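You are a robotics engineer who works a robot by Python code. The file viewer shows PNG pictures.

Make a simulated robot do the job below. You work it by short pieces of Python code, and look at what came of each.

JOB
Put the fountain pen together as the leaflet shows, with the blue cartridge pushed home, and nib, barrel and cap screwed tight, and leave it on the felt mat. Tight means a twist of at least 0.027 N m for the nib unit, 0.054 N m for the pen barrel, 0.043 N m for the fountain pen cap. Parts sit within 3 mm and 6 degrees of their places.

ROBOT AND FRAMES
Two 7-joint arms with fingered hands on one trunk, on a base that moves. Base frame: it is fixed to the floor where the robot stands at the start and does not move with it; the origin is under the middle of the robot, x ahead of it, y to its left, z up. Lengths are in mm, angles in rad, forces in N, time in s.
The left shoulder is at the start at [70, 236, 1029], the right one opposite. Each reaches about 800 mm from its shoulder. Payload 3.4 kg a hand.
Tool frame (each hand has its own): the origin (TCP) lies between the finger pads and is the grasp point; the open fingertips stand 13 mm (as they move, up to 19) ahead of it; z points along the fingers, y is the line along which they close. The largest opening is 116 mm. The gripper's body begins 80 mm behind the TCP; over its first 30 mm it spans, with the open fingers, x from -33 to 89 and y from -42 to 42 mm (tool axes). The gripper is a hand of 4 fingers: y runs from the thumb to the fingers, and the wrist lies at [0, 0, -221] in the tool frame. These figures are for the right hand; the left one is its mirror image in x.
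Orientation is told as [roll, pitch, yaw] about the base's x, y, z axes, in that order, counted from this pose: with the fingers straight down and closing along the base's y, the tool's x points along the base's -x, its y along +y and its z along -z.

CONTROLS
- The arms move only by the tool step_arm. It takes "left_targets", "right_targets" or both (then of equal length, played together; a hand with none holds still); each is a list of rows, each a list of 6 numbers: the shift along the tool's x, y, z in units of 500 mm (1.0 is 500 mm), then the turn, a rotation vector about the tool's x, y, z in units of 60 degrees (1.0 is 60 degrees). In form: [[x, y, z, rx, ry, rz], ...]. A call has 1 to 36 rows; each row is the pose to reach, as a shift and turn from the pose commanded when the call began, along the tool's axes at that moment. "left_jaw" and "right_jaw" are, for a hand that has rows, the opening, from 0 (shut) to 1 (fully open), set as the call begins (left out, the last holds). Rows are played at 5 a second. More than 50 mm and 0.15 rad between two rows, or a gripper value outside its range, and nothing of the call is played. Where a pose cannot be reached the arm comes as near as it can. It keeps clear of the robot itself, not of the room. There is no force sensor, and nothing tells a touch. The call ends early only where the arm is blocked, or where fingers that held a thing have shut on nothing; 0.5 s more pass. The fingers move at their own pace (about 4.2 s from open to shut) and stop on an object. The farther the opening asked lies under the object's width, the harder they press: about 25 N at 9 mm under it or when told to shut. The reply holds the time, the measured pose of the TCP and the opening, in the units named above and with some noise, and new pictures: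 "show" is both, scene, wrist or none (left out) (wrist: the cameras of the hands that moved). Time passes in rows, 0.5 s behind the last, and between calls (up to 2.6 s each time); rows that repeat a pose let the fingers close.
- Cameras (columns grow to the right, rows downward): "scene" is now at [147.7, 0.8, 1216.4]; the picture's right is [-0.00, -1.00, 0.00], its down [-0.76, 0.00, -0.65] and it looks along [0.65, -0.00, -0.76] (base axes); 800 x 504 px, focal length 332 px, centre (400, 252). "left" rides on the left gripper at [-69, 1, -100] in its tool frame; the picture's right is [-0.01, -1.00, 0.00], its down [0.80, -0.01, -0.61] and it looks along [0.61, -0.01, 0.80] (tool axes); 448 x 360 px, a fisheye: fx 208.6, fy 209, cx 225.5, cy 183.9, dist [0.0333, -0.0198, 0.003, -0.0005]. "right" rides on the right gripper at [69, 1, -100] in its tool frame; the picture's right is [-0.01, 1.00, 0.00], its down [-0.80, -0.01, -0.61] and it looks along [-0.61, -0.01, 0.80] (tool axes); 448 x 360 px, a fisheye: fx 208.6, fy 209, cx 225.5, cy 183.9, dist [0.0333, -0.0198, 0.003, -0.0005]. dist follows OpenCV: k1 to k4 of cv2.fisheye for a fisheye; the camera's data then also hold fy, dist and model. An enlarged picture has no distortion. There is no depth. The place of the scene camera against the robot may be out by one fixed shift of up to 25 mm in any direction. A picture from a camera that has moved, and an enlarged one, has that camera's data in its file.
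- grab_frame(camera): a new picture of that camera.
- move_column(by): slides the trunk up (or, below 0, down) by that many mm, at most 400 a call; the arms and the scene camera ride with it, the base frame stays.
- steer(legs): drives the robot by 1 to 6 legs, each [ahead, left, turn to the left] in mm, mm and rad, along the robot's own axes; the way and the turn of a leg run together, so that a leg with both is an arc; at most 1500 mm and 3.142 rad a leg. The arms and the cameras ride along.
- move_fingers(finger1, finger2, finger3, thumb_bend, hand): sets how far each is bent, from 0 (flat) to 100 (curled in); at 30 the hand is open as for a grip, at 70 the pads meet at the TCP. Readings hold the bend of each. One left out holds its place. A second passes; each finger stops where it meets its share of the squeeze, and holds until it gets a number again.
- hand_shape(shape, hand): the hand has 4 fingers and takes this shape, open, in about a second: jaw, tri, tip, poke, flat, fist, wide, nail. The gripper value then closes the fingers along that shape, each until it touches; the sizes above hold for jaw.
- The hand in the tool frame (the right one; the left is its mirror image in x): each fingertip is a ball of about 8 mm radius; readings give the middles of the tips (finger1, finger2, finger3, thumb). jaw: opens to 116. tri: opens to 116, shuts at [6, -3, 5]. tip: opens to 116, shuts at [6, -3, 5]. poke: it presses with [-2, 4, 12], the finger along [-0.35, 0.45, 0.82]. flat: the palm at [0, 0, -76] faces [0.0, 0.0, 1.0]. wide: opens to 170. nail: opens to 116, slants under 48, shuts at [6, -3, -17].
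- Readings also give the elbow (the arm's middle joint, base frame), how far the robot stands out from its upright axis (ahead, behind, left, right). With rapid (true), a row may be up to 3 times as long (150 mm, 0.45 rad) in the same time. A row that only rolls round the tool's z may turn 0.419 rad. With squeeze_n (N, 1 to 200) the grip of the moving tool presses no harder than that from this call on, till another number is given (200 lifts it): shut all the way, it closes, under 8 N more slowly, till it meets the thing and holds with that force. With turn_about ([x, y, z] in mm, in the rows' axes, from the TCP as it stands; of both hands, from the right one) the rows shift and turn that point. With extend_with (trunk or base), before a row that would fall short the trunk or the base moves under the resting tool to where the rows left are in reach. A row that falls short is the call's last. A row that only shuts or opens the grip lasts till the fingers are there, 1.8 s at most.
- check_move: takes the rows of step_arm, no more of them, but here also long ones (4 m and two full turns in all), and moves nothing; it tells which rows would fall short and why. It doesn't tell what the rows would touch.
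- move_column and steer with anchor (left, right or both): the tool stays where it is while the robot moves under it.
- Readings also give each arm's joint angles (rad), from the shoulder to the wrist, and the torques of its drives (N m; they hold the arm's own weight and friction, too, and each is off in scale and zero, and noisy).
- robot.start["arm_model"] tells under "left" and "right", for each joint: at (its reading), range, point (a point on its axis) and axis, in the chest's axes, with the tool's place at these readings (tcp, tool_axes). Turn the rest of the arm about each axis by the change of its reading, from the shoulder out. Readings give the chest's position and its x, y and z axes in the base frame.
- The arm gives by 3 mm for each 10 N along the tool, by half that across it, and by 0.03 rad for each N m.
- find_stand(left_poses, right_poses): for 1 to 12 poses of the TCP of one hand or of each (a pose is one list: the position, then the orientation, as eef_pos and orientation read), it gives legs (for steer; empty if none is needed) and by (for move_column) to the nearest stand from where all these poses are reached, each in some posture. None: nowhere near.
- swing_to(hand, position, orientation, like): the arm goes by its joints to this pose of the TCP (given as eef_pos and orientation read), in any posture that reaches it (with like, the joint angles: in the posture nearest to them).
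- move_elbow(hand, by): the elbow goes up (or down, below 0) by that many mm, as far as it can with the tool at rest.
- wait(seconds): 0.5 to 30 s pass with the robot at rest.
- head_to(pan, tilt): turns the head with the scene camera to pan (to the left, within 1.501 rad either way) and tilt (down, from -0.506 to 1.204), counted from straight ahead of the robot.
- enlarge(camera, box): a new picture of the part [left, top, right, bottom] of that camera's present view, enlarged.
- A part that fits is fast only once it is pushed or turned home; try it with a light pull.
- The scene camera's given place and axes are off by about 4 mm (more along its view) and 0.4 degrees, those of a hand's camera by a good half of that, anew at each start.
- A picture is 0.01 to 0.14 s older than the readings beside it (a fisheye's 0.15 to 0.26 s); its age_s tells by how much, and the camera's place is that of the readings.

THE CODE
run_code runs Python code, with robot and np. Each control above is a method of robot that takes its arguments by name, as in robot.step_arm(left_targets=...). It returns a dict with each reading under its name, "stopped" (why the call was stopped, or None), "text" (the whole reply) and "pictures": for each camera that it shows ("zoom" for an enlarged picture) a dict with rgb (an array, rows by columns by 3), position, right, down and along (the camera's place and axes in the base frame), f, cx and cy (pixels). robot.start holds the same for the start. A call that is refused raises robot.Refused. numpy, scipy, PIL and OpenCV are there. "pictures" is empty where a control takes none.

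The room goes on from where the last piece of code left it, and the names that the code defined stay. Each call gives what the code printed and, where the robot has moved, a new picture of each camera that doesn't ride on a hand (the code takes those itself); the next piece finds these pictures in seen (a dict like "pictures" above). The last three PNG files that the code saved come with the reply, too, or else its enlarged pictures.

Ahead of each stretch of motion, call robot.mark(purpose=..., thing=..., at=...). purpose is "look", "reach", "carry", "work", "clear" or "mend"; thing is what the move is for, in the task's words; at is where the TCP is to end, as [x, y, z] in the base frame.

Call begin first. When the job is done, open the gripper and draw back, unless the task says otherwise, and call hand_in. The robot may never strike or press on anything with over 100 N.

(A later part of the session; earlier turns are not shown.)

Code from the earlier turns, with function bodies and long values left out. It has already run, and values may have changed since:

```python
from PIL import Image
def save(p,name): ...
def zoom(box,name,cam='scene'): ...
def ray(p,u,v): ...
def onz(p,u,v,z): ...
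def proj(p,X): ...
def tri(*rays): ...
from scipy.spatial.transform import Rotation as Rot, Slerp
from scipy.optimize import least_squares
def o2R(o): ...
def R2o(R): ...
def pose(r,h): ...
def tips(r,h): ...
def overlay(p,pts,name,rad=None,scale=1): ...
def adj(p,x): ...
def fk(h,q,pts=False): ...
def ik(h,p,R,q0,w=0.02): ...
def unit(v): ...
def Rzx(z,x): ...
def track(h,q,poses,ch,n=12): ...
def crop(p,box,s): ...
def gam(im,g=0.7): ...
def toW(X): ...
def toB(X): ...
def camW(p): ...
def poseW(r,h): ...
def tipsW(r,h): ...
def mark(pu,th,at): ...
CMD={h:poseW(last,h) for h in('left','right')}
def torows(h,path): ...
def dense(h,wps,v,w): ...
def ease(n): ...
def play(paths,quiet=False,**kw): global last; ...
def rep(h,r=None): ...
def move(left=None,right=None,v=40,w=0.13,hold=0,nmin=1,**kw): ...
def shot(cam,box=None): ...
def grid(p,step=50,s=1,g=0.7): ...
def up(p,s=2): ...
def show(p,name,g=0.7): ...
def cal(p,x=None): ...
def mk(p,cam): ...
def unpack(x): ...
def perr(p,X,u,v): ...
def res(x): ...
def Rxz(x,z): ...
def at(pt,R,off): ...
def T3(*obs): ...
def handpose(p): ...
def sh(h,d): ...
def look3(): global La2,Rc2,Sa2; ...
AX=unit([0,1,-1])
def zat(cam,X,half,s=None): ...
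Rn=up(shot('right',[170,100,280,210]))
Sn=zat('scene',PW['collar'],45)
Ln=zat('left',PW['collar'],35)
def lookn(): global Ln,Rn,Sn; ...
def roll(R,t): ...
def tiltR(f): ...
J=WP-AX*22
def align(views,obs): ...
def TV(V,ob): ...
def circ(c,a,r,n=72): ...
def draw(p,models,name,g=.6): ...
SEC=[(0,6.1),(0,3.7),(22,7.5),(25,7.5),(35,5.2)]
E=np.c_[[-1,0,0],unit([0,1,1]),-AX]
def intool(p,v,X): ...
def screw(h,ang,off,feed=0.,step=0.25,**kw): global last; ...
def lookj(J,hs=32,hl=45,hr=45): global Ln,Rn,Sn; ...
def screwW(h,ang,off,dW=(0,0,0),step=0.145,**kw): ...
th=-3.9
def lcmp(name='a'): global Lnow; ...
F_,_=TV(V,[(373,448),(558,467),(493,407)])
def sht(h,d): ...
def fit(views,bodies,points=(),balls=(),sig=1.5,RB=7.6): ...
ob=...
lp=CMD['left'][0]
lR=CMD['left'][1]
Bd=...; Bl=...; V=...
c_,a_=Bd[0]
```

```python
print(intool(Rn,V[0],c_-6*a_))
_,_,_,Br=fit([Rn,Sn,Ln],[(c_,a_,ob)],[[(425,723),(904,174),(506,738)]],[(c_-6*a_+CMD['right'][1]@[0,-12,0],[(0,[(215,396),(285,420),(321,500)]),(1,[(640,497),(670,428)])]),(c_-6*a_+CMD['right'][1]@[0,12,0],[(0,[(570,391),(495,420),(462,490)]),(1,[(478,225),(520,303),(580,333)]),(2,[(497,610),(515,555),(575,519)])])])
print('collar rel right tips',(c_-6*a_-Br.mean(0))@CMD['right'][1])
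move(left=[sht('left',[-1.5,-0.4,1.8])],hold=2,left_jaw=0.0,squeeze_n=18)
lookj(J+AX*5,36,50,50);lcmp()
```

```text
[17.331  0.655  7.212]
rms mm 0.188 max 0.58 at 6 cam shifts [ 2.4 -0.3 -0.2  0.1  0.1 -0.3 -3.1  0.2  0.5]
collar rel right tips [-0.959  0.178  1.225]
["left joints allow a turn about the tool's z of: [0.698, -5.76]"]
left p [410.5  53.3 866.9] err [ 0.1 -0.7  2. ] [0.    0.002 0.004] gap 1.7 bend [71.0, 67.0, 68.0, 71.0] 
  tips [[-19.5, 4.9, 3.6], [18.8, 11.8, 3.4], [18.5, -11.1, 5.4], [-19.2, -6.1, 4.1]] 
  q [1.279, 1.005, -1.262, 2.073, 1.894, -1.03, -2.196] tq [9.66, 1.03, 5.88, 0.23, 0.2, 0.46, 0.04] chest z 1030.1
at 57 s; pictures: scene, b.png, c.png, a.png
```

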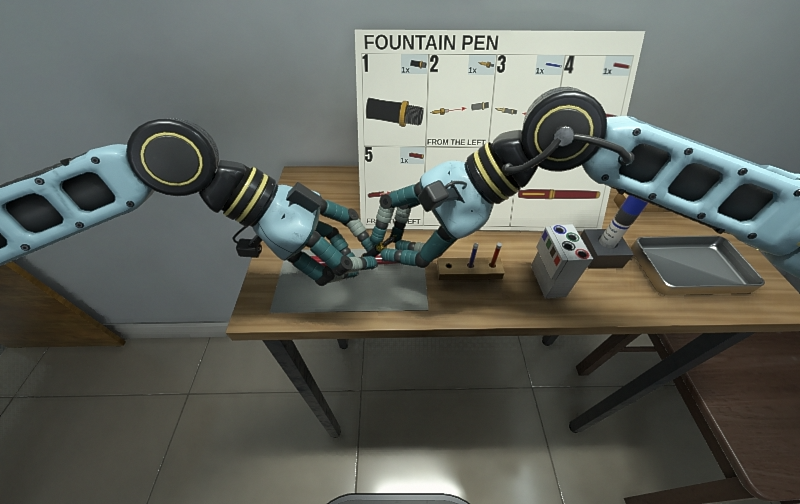

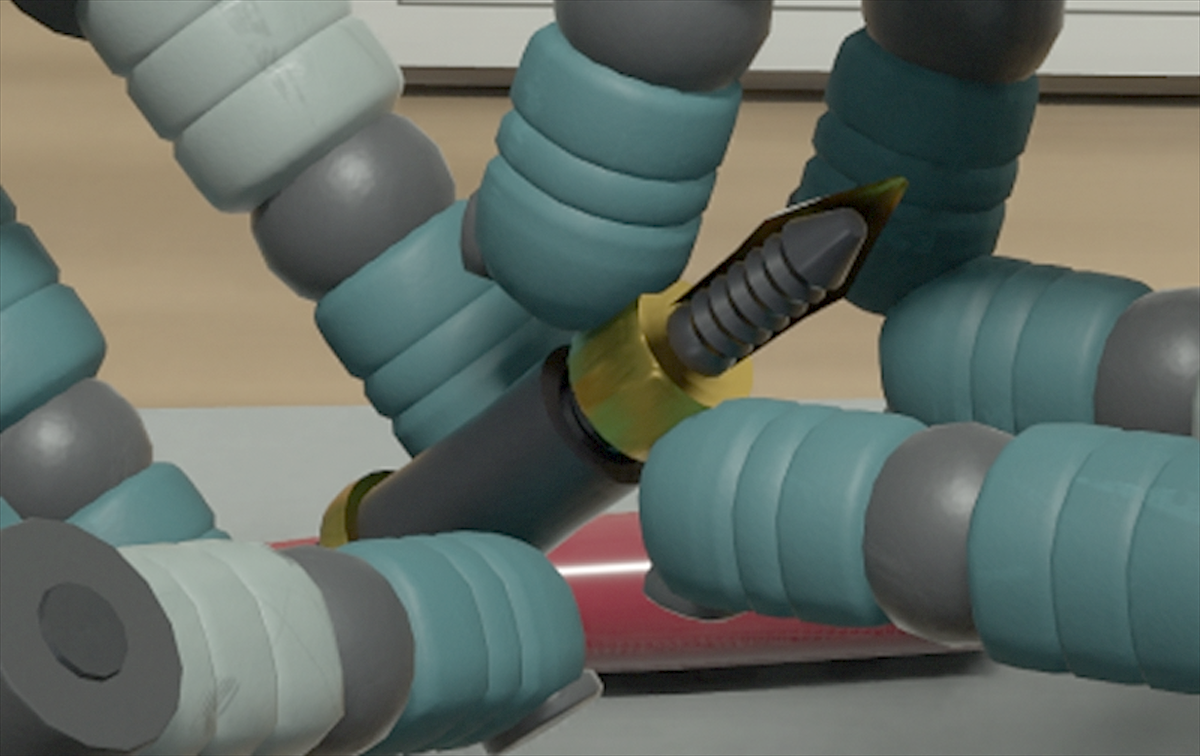

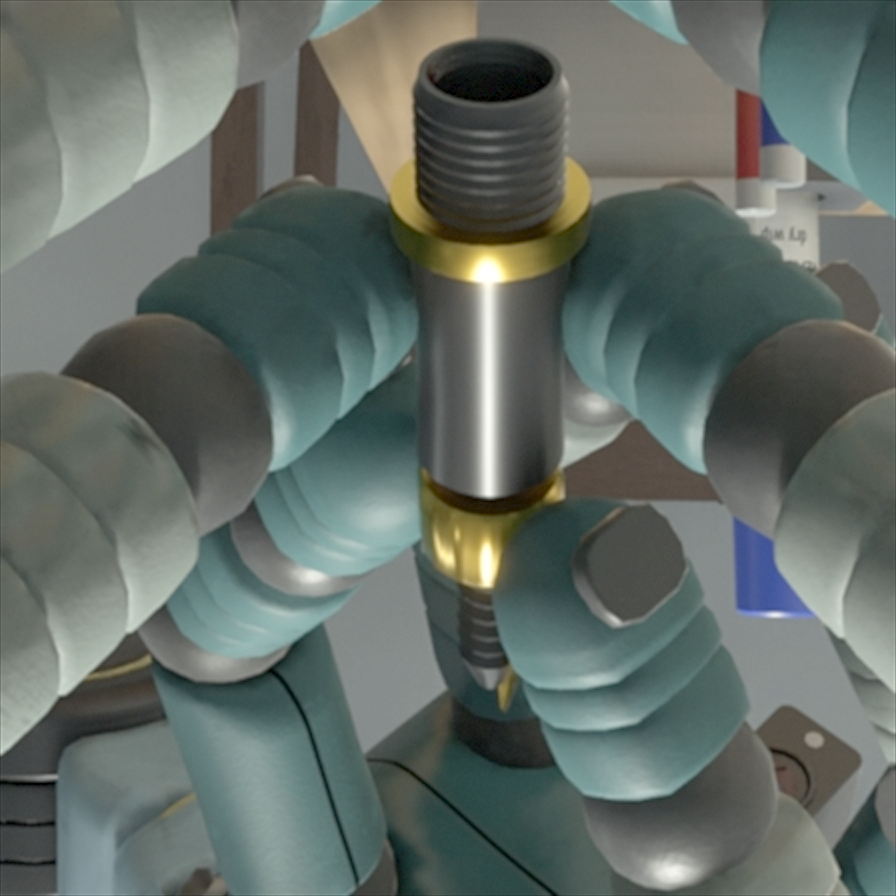

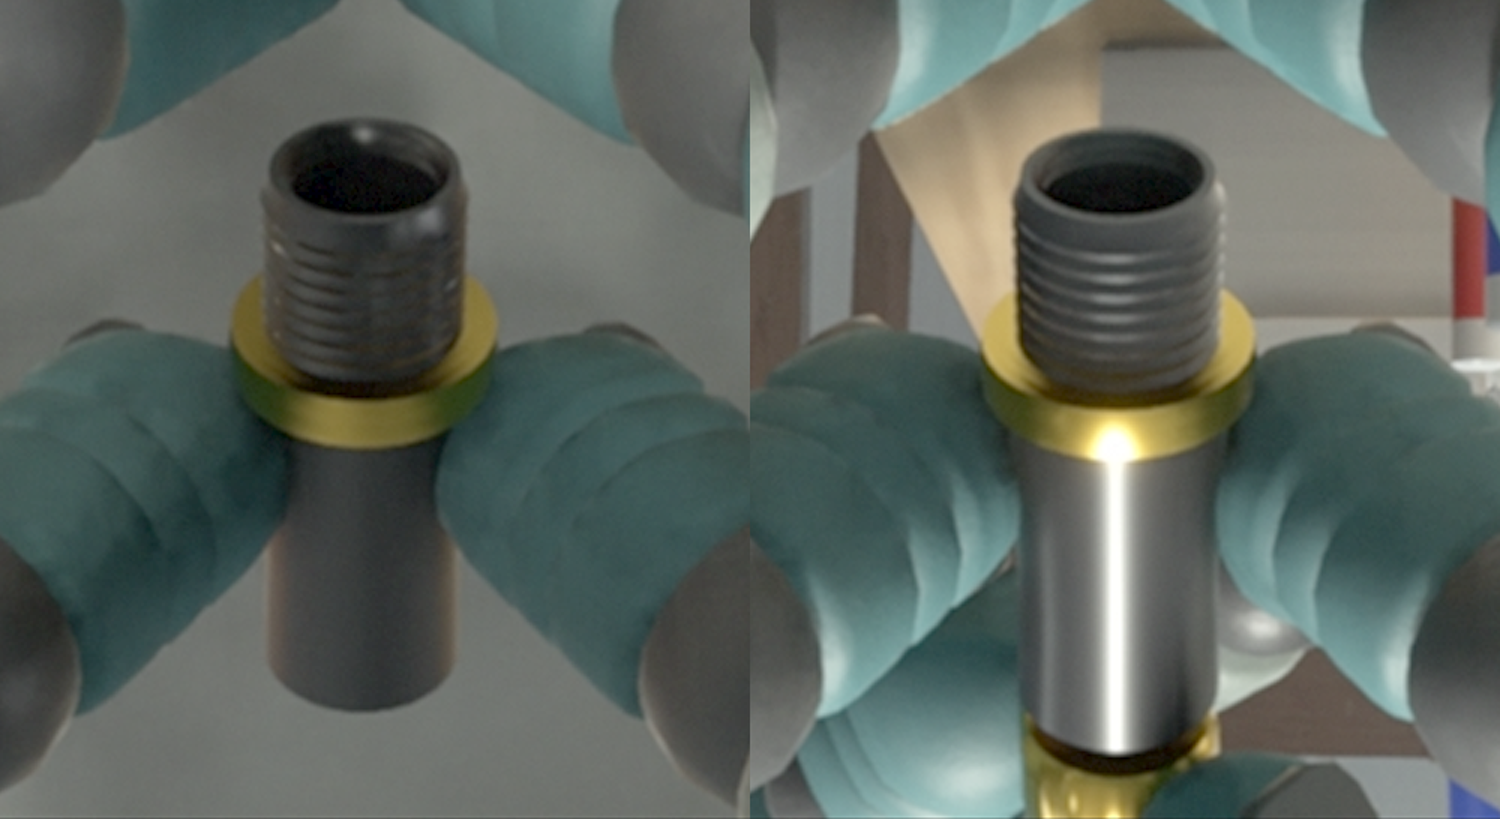

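```python
def screwA(h,ang,off,axis,dW=(0,0,0),step=0.145,**kw):
    p0,R0_=CMD[h];off=np.array(off,float);n=max(1,int(np.ceil(abs(ang)/step)));n=n+1 if n>=4 else n
    c=p0+R0_@off
    return play({h:[at(c+np.array(dW)*t,Rot.from_rotvec(unit(axis)*ang*t).as_matrix()@R0_,off) for t in ease(n)]},**kw)
NOFF=np.array([18.2,0.8,6]);AN=unit(a_*.75+AX*.25)
mark('work','nib unit',at(CMD['right'][0]+CMD['right'][1]@NOFF,roll(CMD['right'][1],6.1),NOFF)[0])
screwA('right',3.0,NOFF,AN,AN*0.6);th+=3.0
lookj(J+AX*5,36,50,50);lcmp('b')
```

```text
["right joints allow a turn about the tool's z of: [3.84, -3.316]"]
right p [395.5  28.6 905.7] err [-1.7 -0.6 -0.1] [ 0.001 -0.003  0.005] gap 4.6 bend [67.0, 71.0, 71.0, 68.0] 
  tips [[19.1, 11.8, 5.1], [-19.2, 5.8, 3.5], [-18.5, -6.5, 4.6], [18.4, -11.4, 4.5]] 
  q [1.642, 0.745, -1.504, 2.023, -1.227, 0.976, 0.304] tq [10.0, -0.52, 6.69, 0.42, 0.22, -0.45, 0.06] chest z 1030.2
at 62 s; pictures: scene, a.png, c.png, b.png
```

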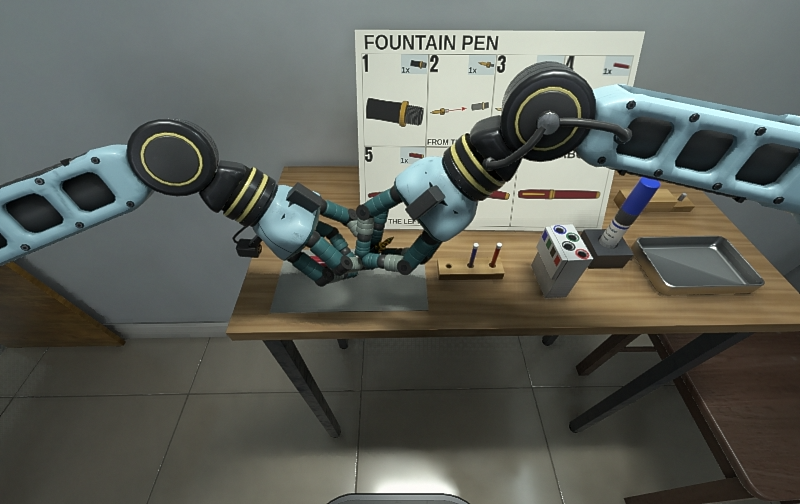

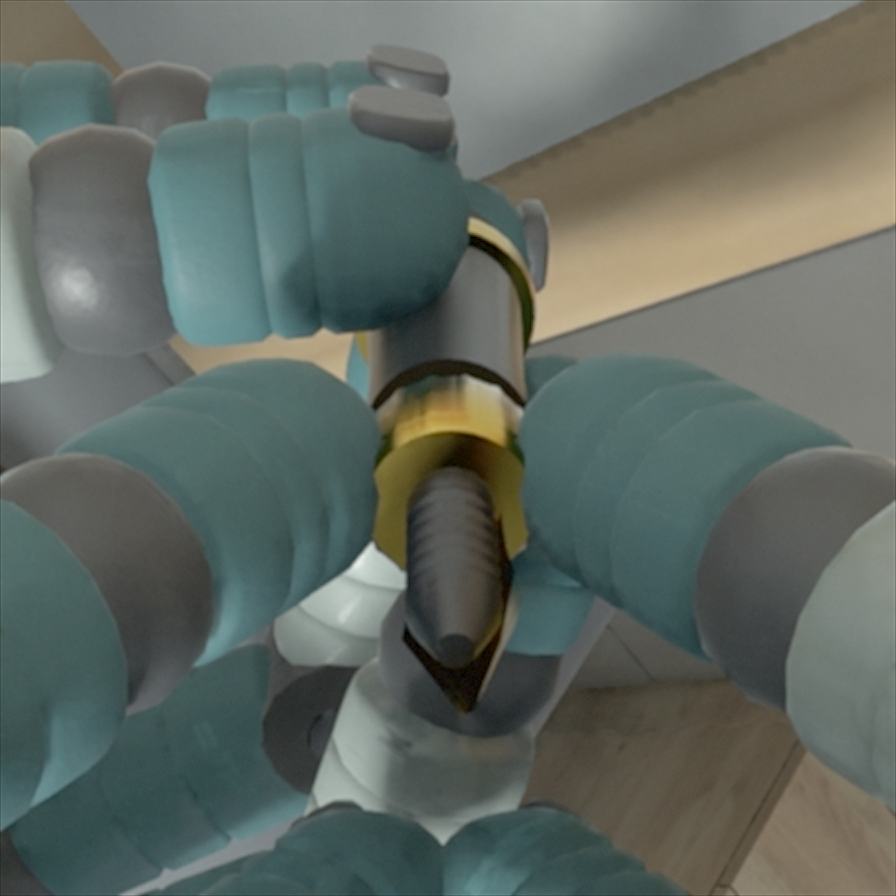

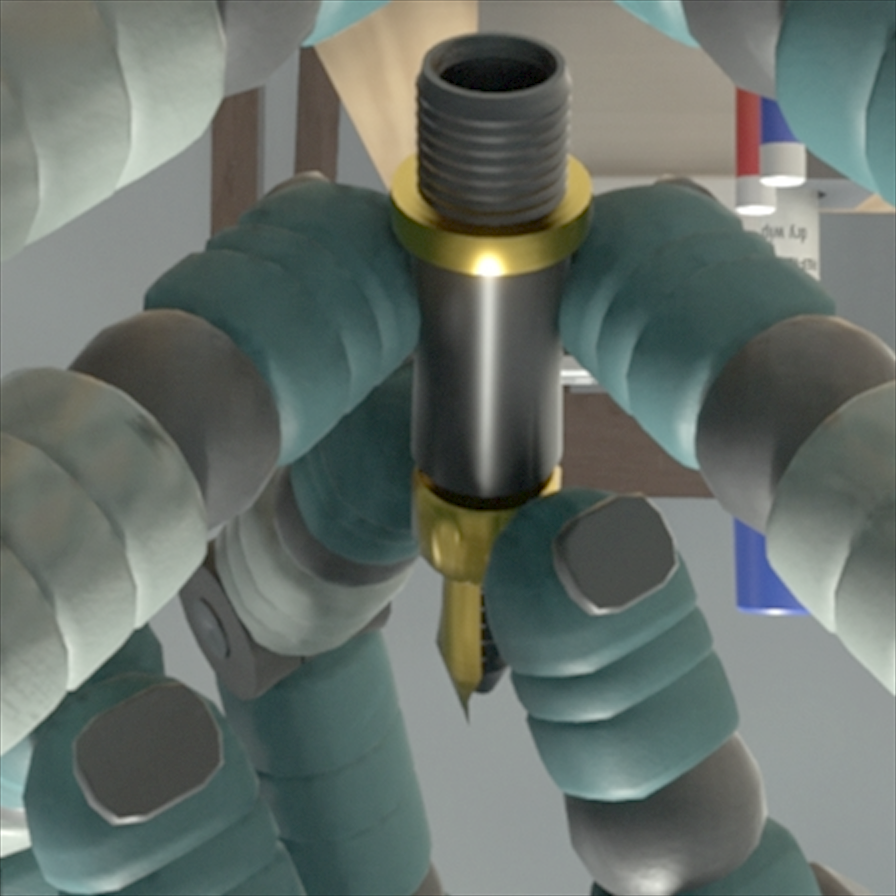

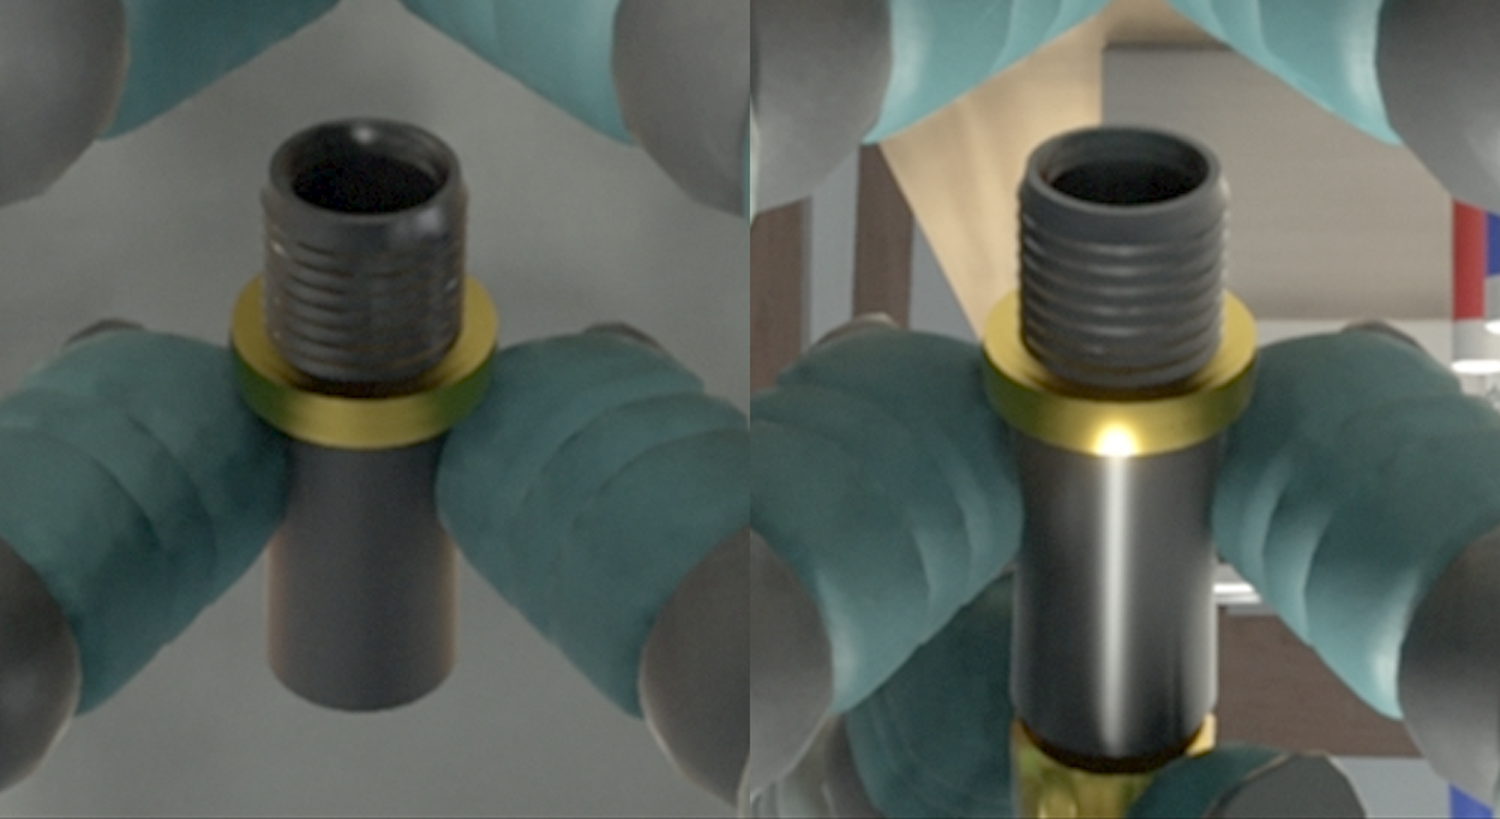

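```python
ob=[(0,22,7.4,[(535,312),(469,233),(356,340)]),(0,0,6.05,[(450,360),(375,400),(522,400)]),(0,-9.3,5.9,[(451,432),(374,530),(528,520)]),
(2,25,7.4,[(392,198),(594,198),(492,237)]),(2,22,7.4,[(490,277)]),(2,0,6.05,[(486,499),(411,450),(563,450)]),(2,-9.3,5.9,[(480,584),(414,540)]),(2,35,0,[(494,64)])]
V,Bd,P,Bl=fit([Rn,Sn,Ln],[(c_,a_,ob)],[[(467,714),None,(468,722)]])
c2,a2=Bd[0];print('axis in L',a2@lR,'in R',a2@CMD['right'][1],'face in L',intool(Ln,V[2],c2),'collar in R',intool(Rn,V[0],c2-6*a2))
for p,n in zip(V,'abc'): draw(p,[(c2,a2,SEC+[(-9.3,5.9),(-2,5.9)])],n)
```

```text
rms mm 0.2 max 0.56 at 8 cam shifts [ 1.   0.  -1.3  0.   0.   0.  -1.  -0.   1.3]
axis in L [-0.996 -0.008  0.091] in R [ 0.032 -0.001  0.999] face in L [32.927  0.192  1.511] collar in R [16.871  0.396  6.666]
at 62 s; pictures: a.png, b.png, c.png
```

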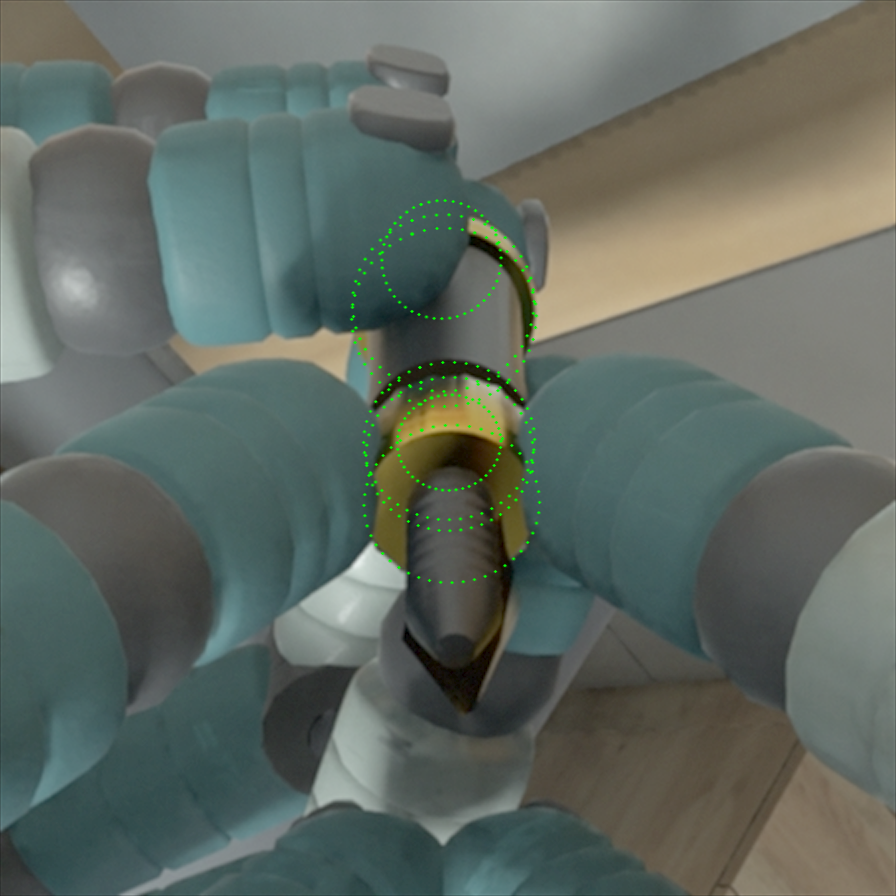

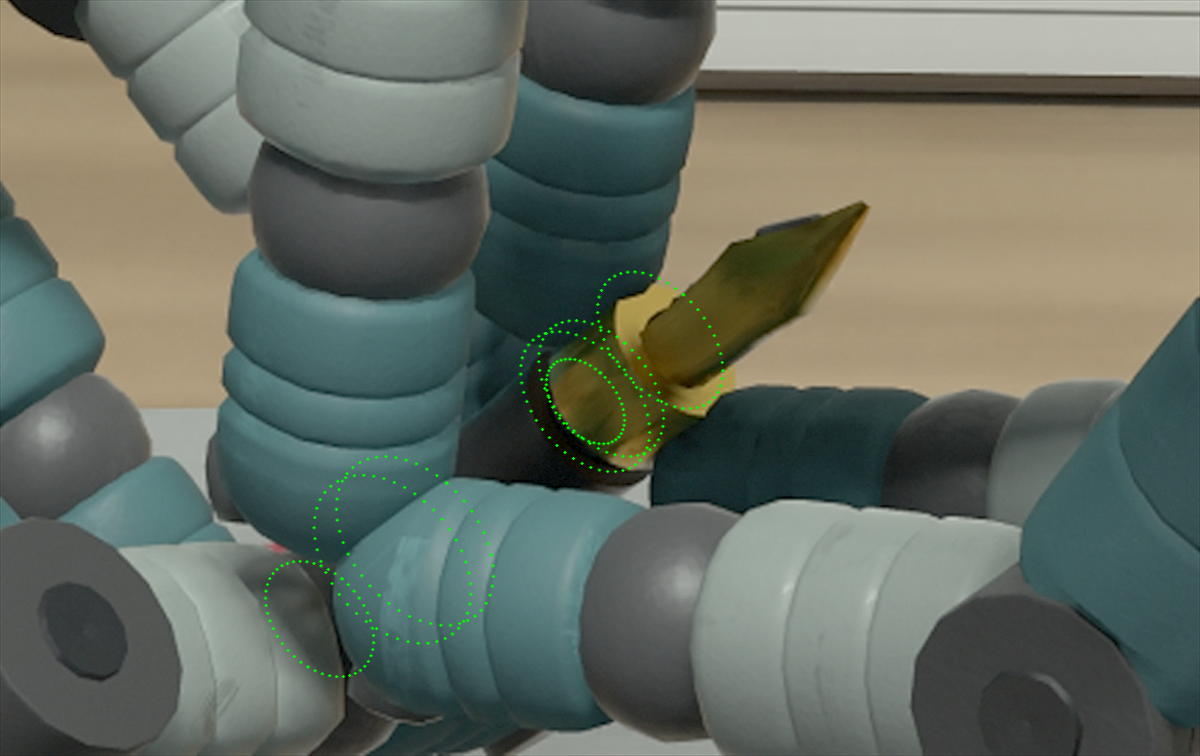

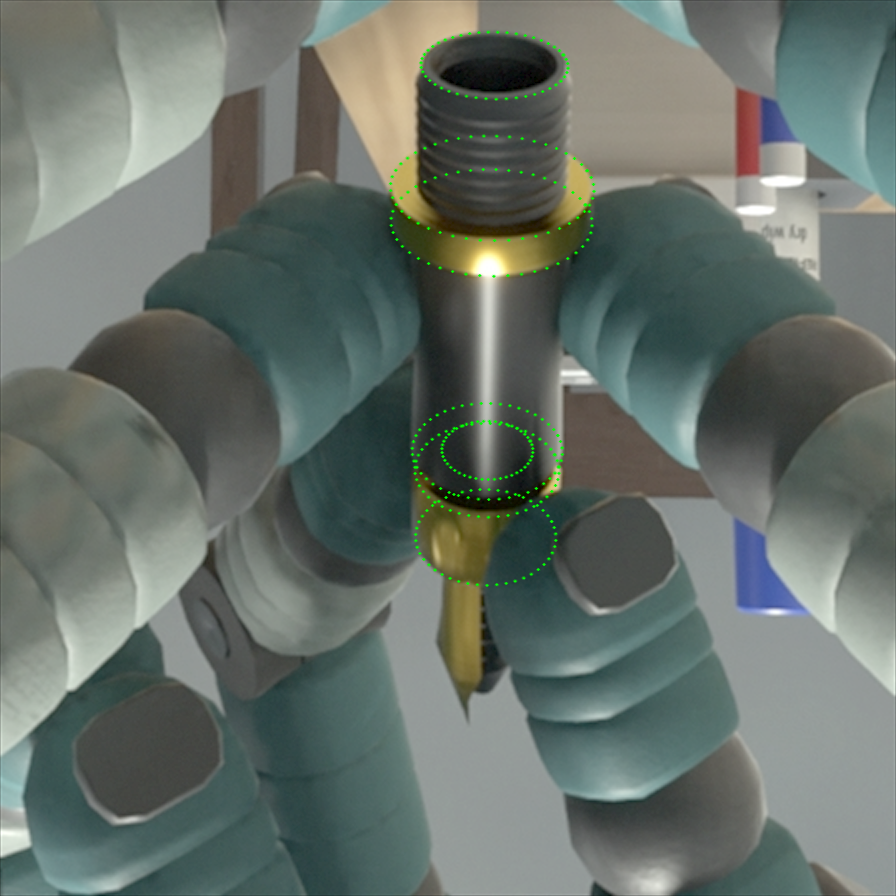

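```python
def screwC(h,ang,off,axis,corr=(0,0,0),feed=0,step=0.14,**kw):
    """roll about tool z through off, bringing tool z onto axis and shifting by corr early in the stroke"""
    p0,R0_=CMD[h];off=np.array(off,float);n=max(1,int(np.ceil(abs(ang)/step)));n=n+1 if n>=4 else n
    c=p0+R0_@off;w=np.cross(R0_[:,2],unit(axis));path=[]
    for i,t in enumerate(ease(n)):
        k=min(1,(i+1)/min(n,4))
        path.append(at(c+np.array(corr)*k+unit(axis)*feed*t,Rot.from_rotvec(w*k).as_matrix()@roll(R0_,ang*t),off))
    return play({h:path},**kw)
screwC('right',3.1,NOFF,AX,corr=E@[-0.2,-1.5,0],feed=0.6);th+=3.1
lookj(J+AX*5,36,50,50)
```

```text
["right joints allow a turn about the tool's z of: [0.698, -6.283]"]
right p [424.7  12.2 886.2] err [-0.7  0.8 -1.8] [0.001 0.    0.002] gap 5.0 bend [67.0, 71.0, 71.0, 68.0] 
  tips [[19.1, 11.8, 5.1], [-19.2, 5.8, 3.5], [-18.5, -6.5, 4.6], [19.0, -10.4, 4.5]] 
  q [1.997, 0.75, -2.0, 1.967, -0.81, 0.672, 3.019] tq [10.23, -0.85, 6.41, -0.84, 0.28, -0.26, 0.08] chest z 1030.1
at 67 s; pictures: scene, a.png, b.png, c.png
```

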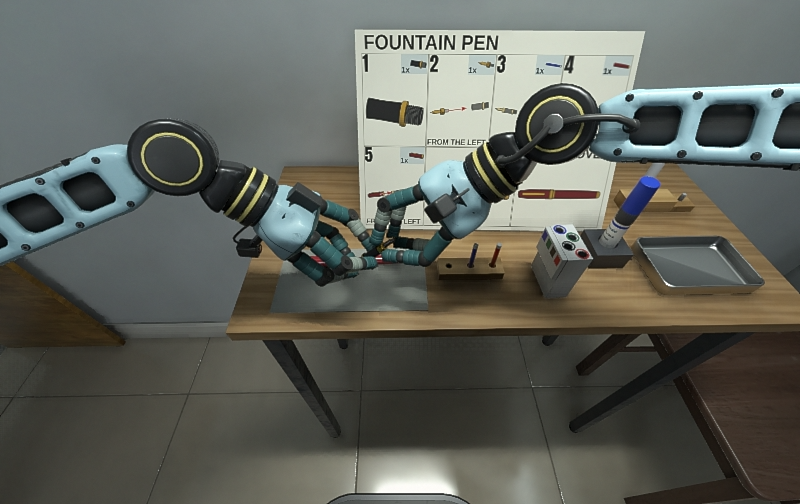

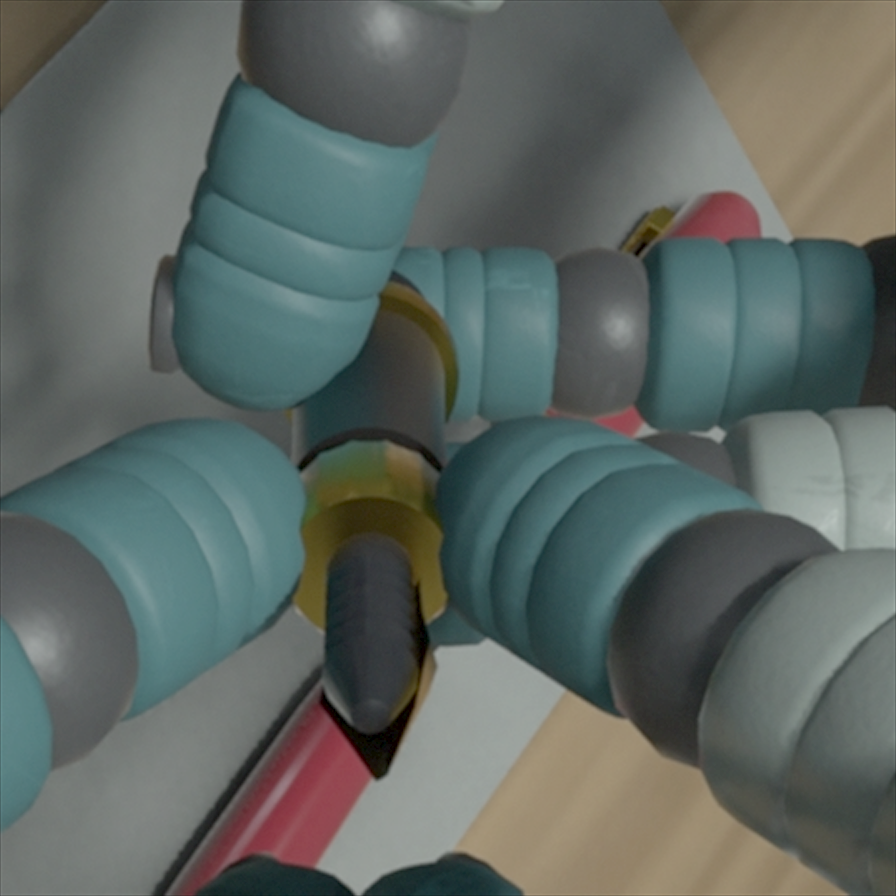

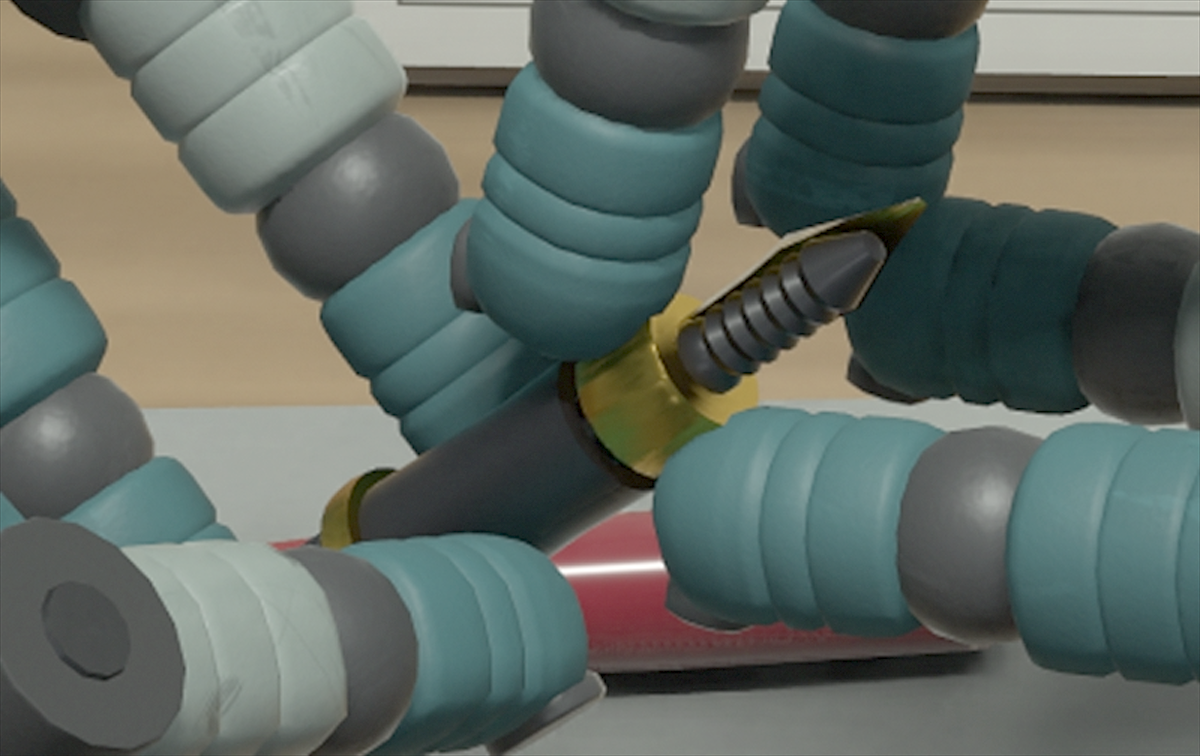

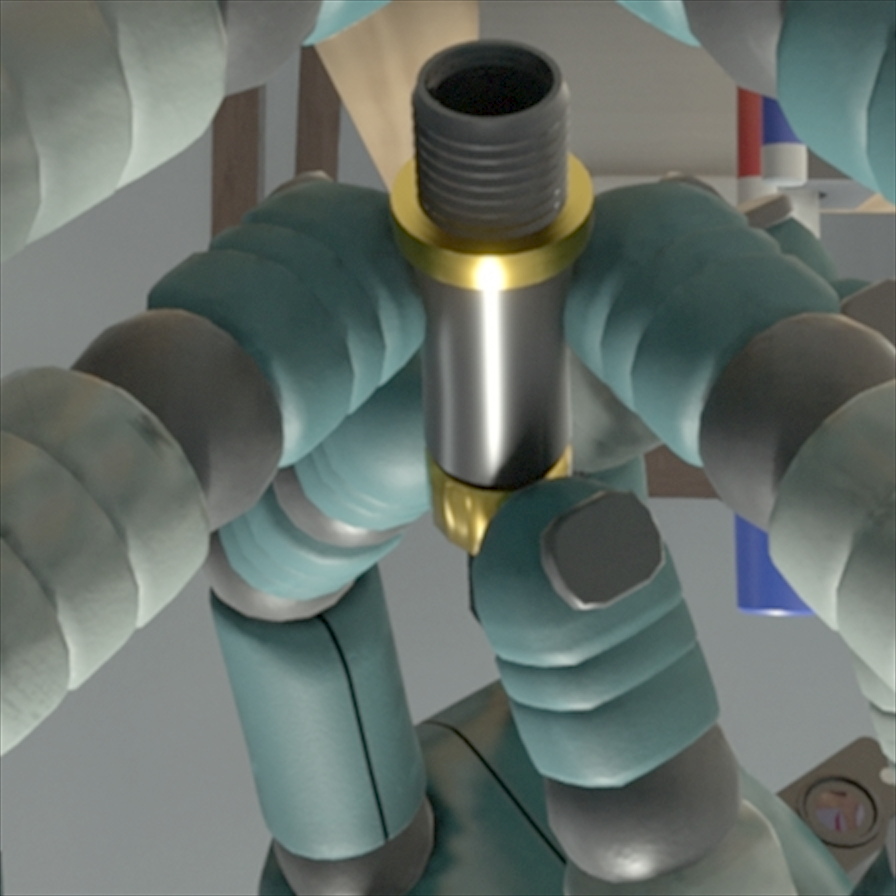

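```python
def rewind(h,ang,off,back=4,dW=(0,0,0),step=0.3,**kw):
    p0,R0_=CMD[h];off=np.array(off,float);n=int(np.ceil(abs(ang)/step))+1;c=p0+R0_@off
    return play({h:[at(c+np.array(dW)*t-R0_[:,2]*back*min(1,2.5*np.sin(np.pi*t)),roll(R0_,ang*t),off) for t in ease(n)]},rapid=True,**kw)
move(right=[sh('right',[0,0,0])],right_jaw=0.2,quiet=True)
rewind('right',-3.9-th,NOFF);th=-3.9
lookj(J+AX*5,36,50,50)
```

```text
["right joints allow a turn about the tool's z of: [0.698, -6.283]"]
["right joints allow a turn about the tool's z of: [6.283, -0.175]"]
right p [423.5   9.4 886.5] err [ 0.4 -0.3  0.2] [-0.003 -0.001  0.003] gap 22.7 bend [62.0, 62.0, 62.0, 62.0] 
  tips [[18.6, 19.5, 4.9], [-19.6, 19.7, 3.7], [-18.9, -19.4, 4.3], [18.5, -19.8, 5.6]] 
  q [1.36, 0.794, -1.288, 1.983, -1.323, 1.033, -2.808] tq [9.69, 0.09, 6.6, 1.12, 0.21, -0.47, 0.03] chest z 1030.1
at 73 s; pictures: scene, a.png, b.png, c.png
```

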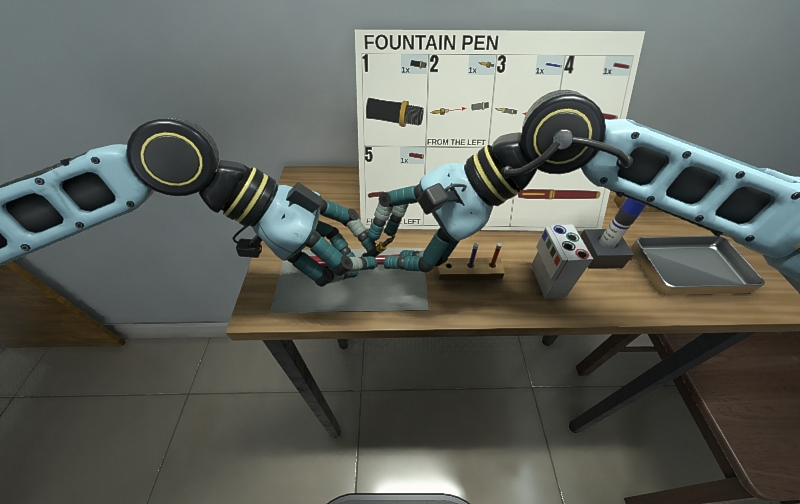

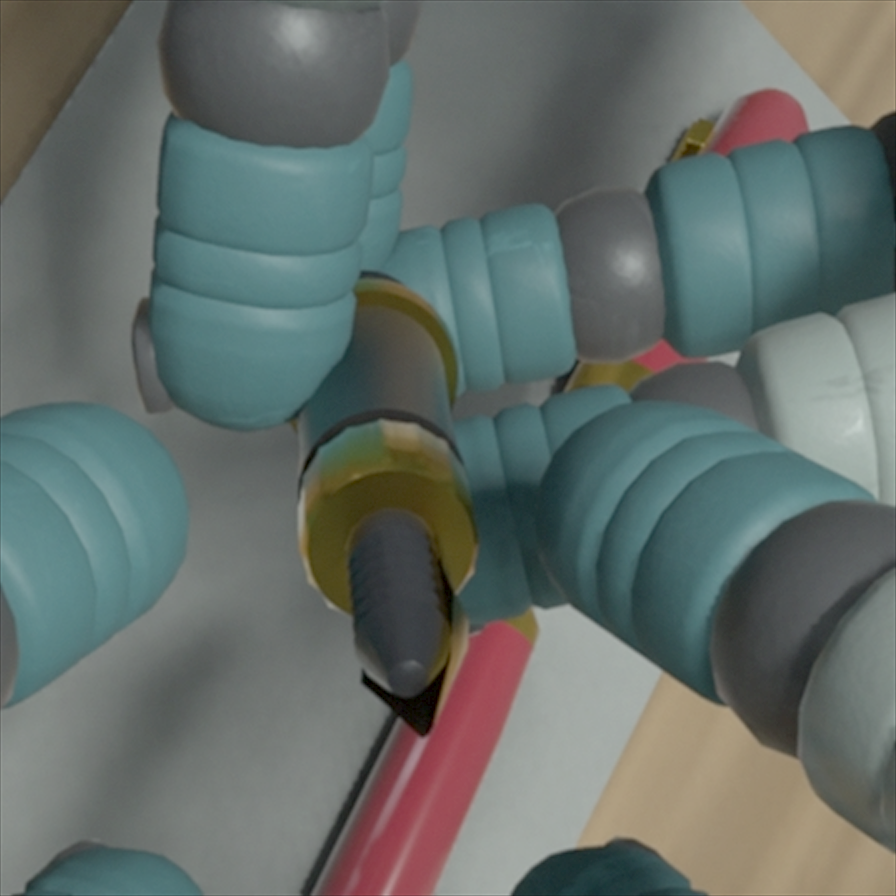

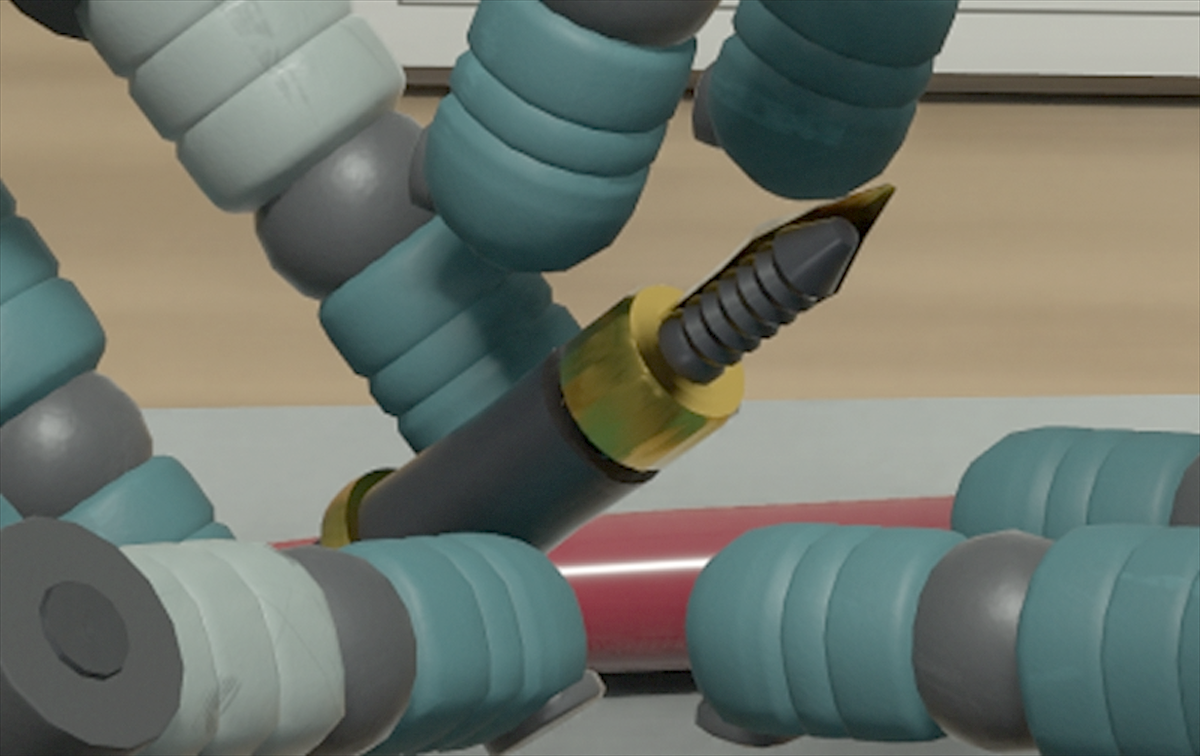

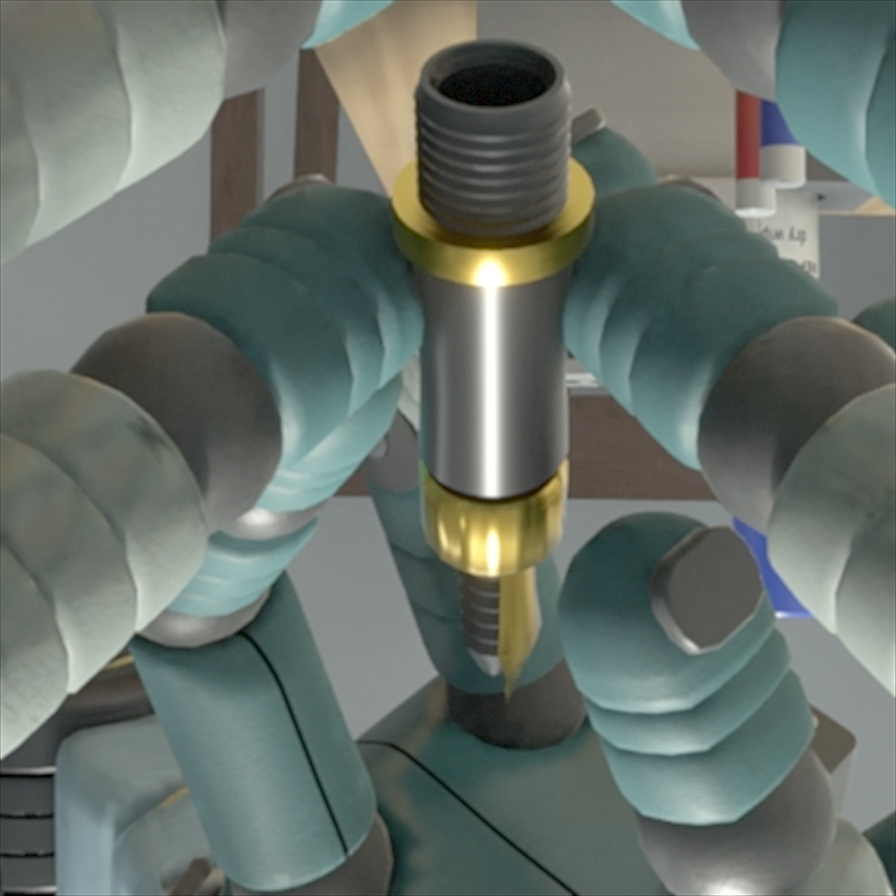

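```python
move(right=[sht('right',[0,1.7,0])],quiet=True)
move(right=[sh('right',[0,0,0])],right_jaw=0.0,squeeze_n=12,quiet=True)
RBOX=[200,115,280,195]
Rg0=up(shot('right',RBOX))
NOFF=np.array([18.2,0.2,6])
screwC('right',2.6,NOFF,AX,corr=E@[0.1,-0.7,0],feed=0.5);th+=2.6
def rcmp(name='a',box=None,ref=None):
    global Rg
    Rg=up(shot('right',box or RBOX));Image.fromarray(gam(np.hstack([(ref or Rg0)['rgb'],Rg['rgb']]),.55)).save(name+'.png')
lookj(J+AX*5,36,50,50);rcmp()
```

```text
["right joints allow a turn about the tool's z of: [6.283, -0.175]"]
["right joints allow a turn about the tool's z of: [6.283, -0.175]"]
["right joints allow a turn about the tool's z of: [4.189, -2.793]"]
right p [392.4  23.3 898.5] err [-2.  -0.1 -0.8] [-0.001  0.004  0.001] gap 7.0 bend [68.0, 71.0, 71.0, 67.0] 
  tips [[19.1, 10.5, 3.9], [-18.5, 5.2, 2.9], [-19.1, -4.5, 3.8], [19.3, -11.8, 3.7]] 
  q [1.585, 0.817, -1.491, 2.082, -1.246, 0.904, -0.119] tq [9.74, 0.7, 7.29, 0.51, 0.21, -0.52, 0.0] chest z 1029.3
at 80 s; pictures: scene, b.png, c.png, a.png
```

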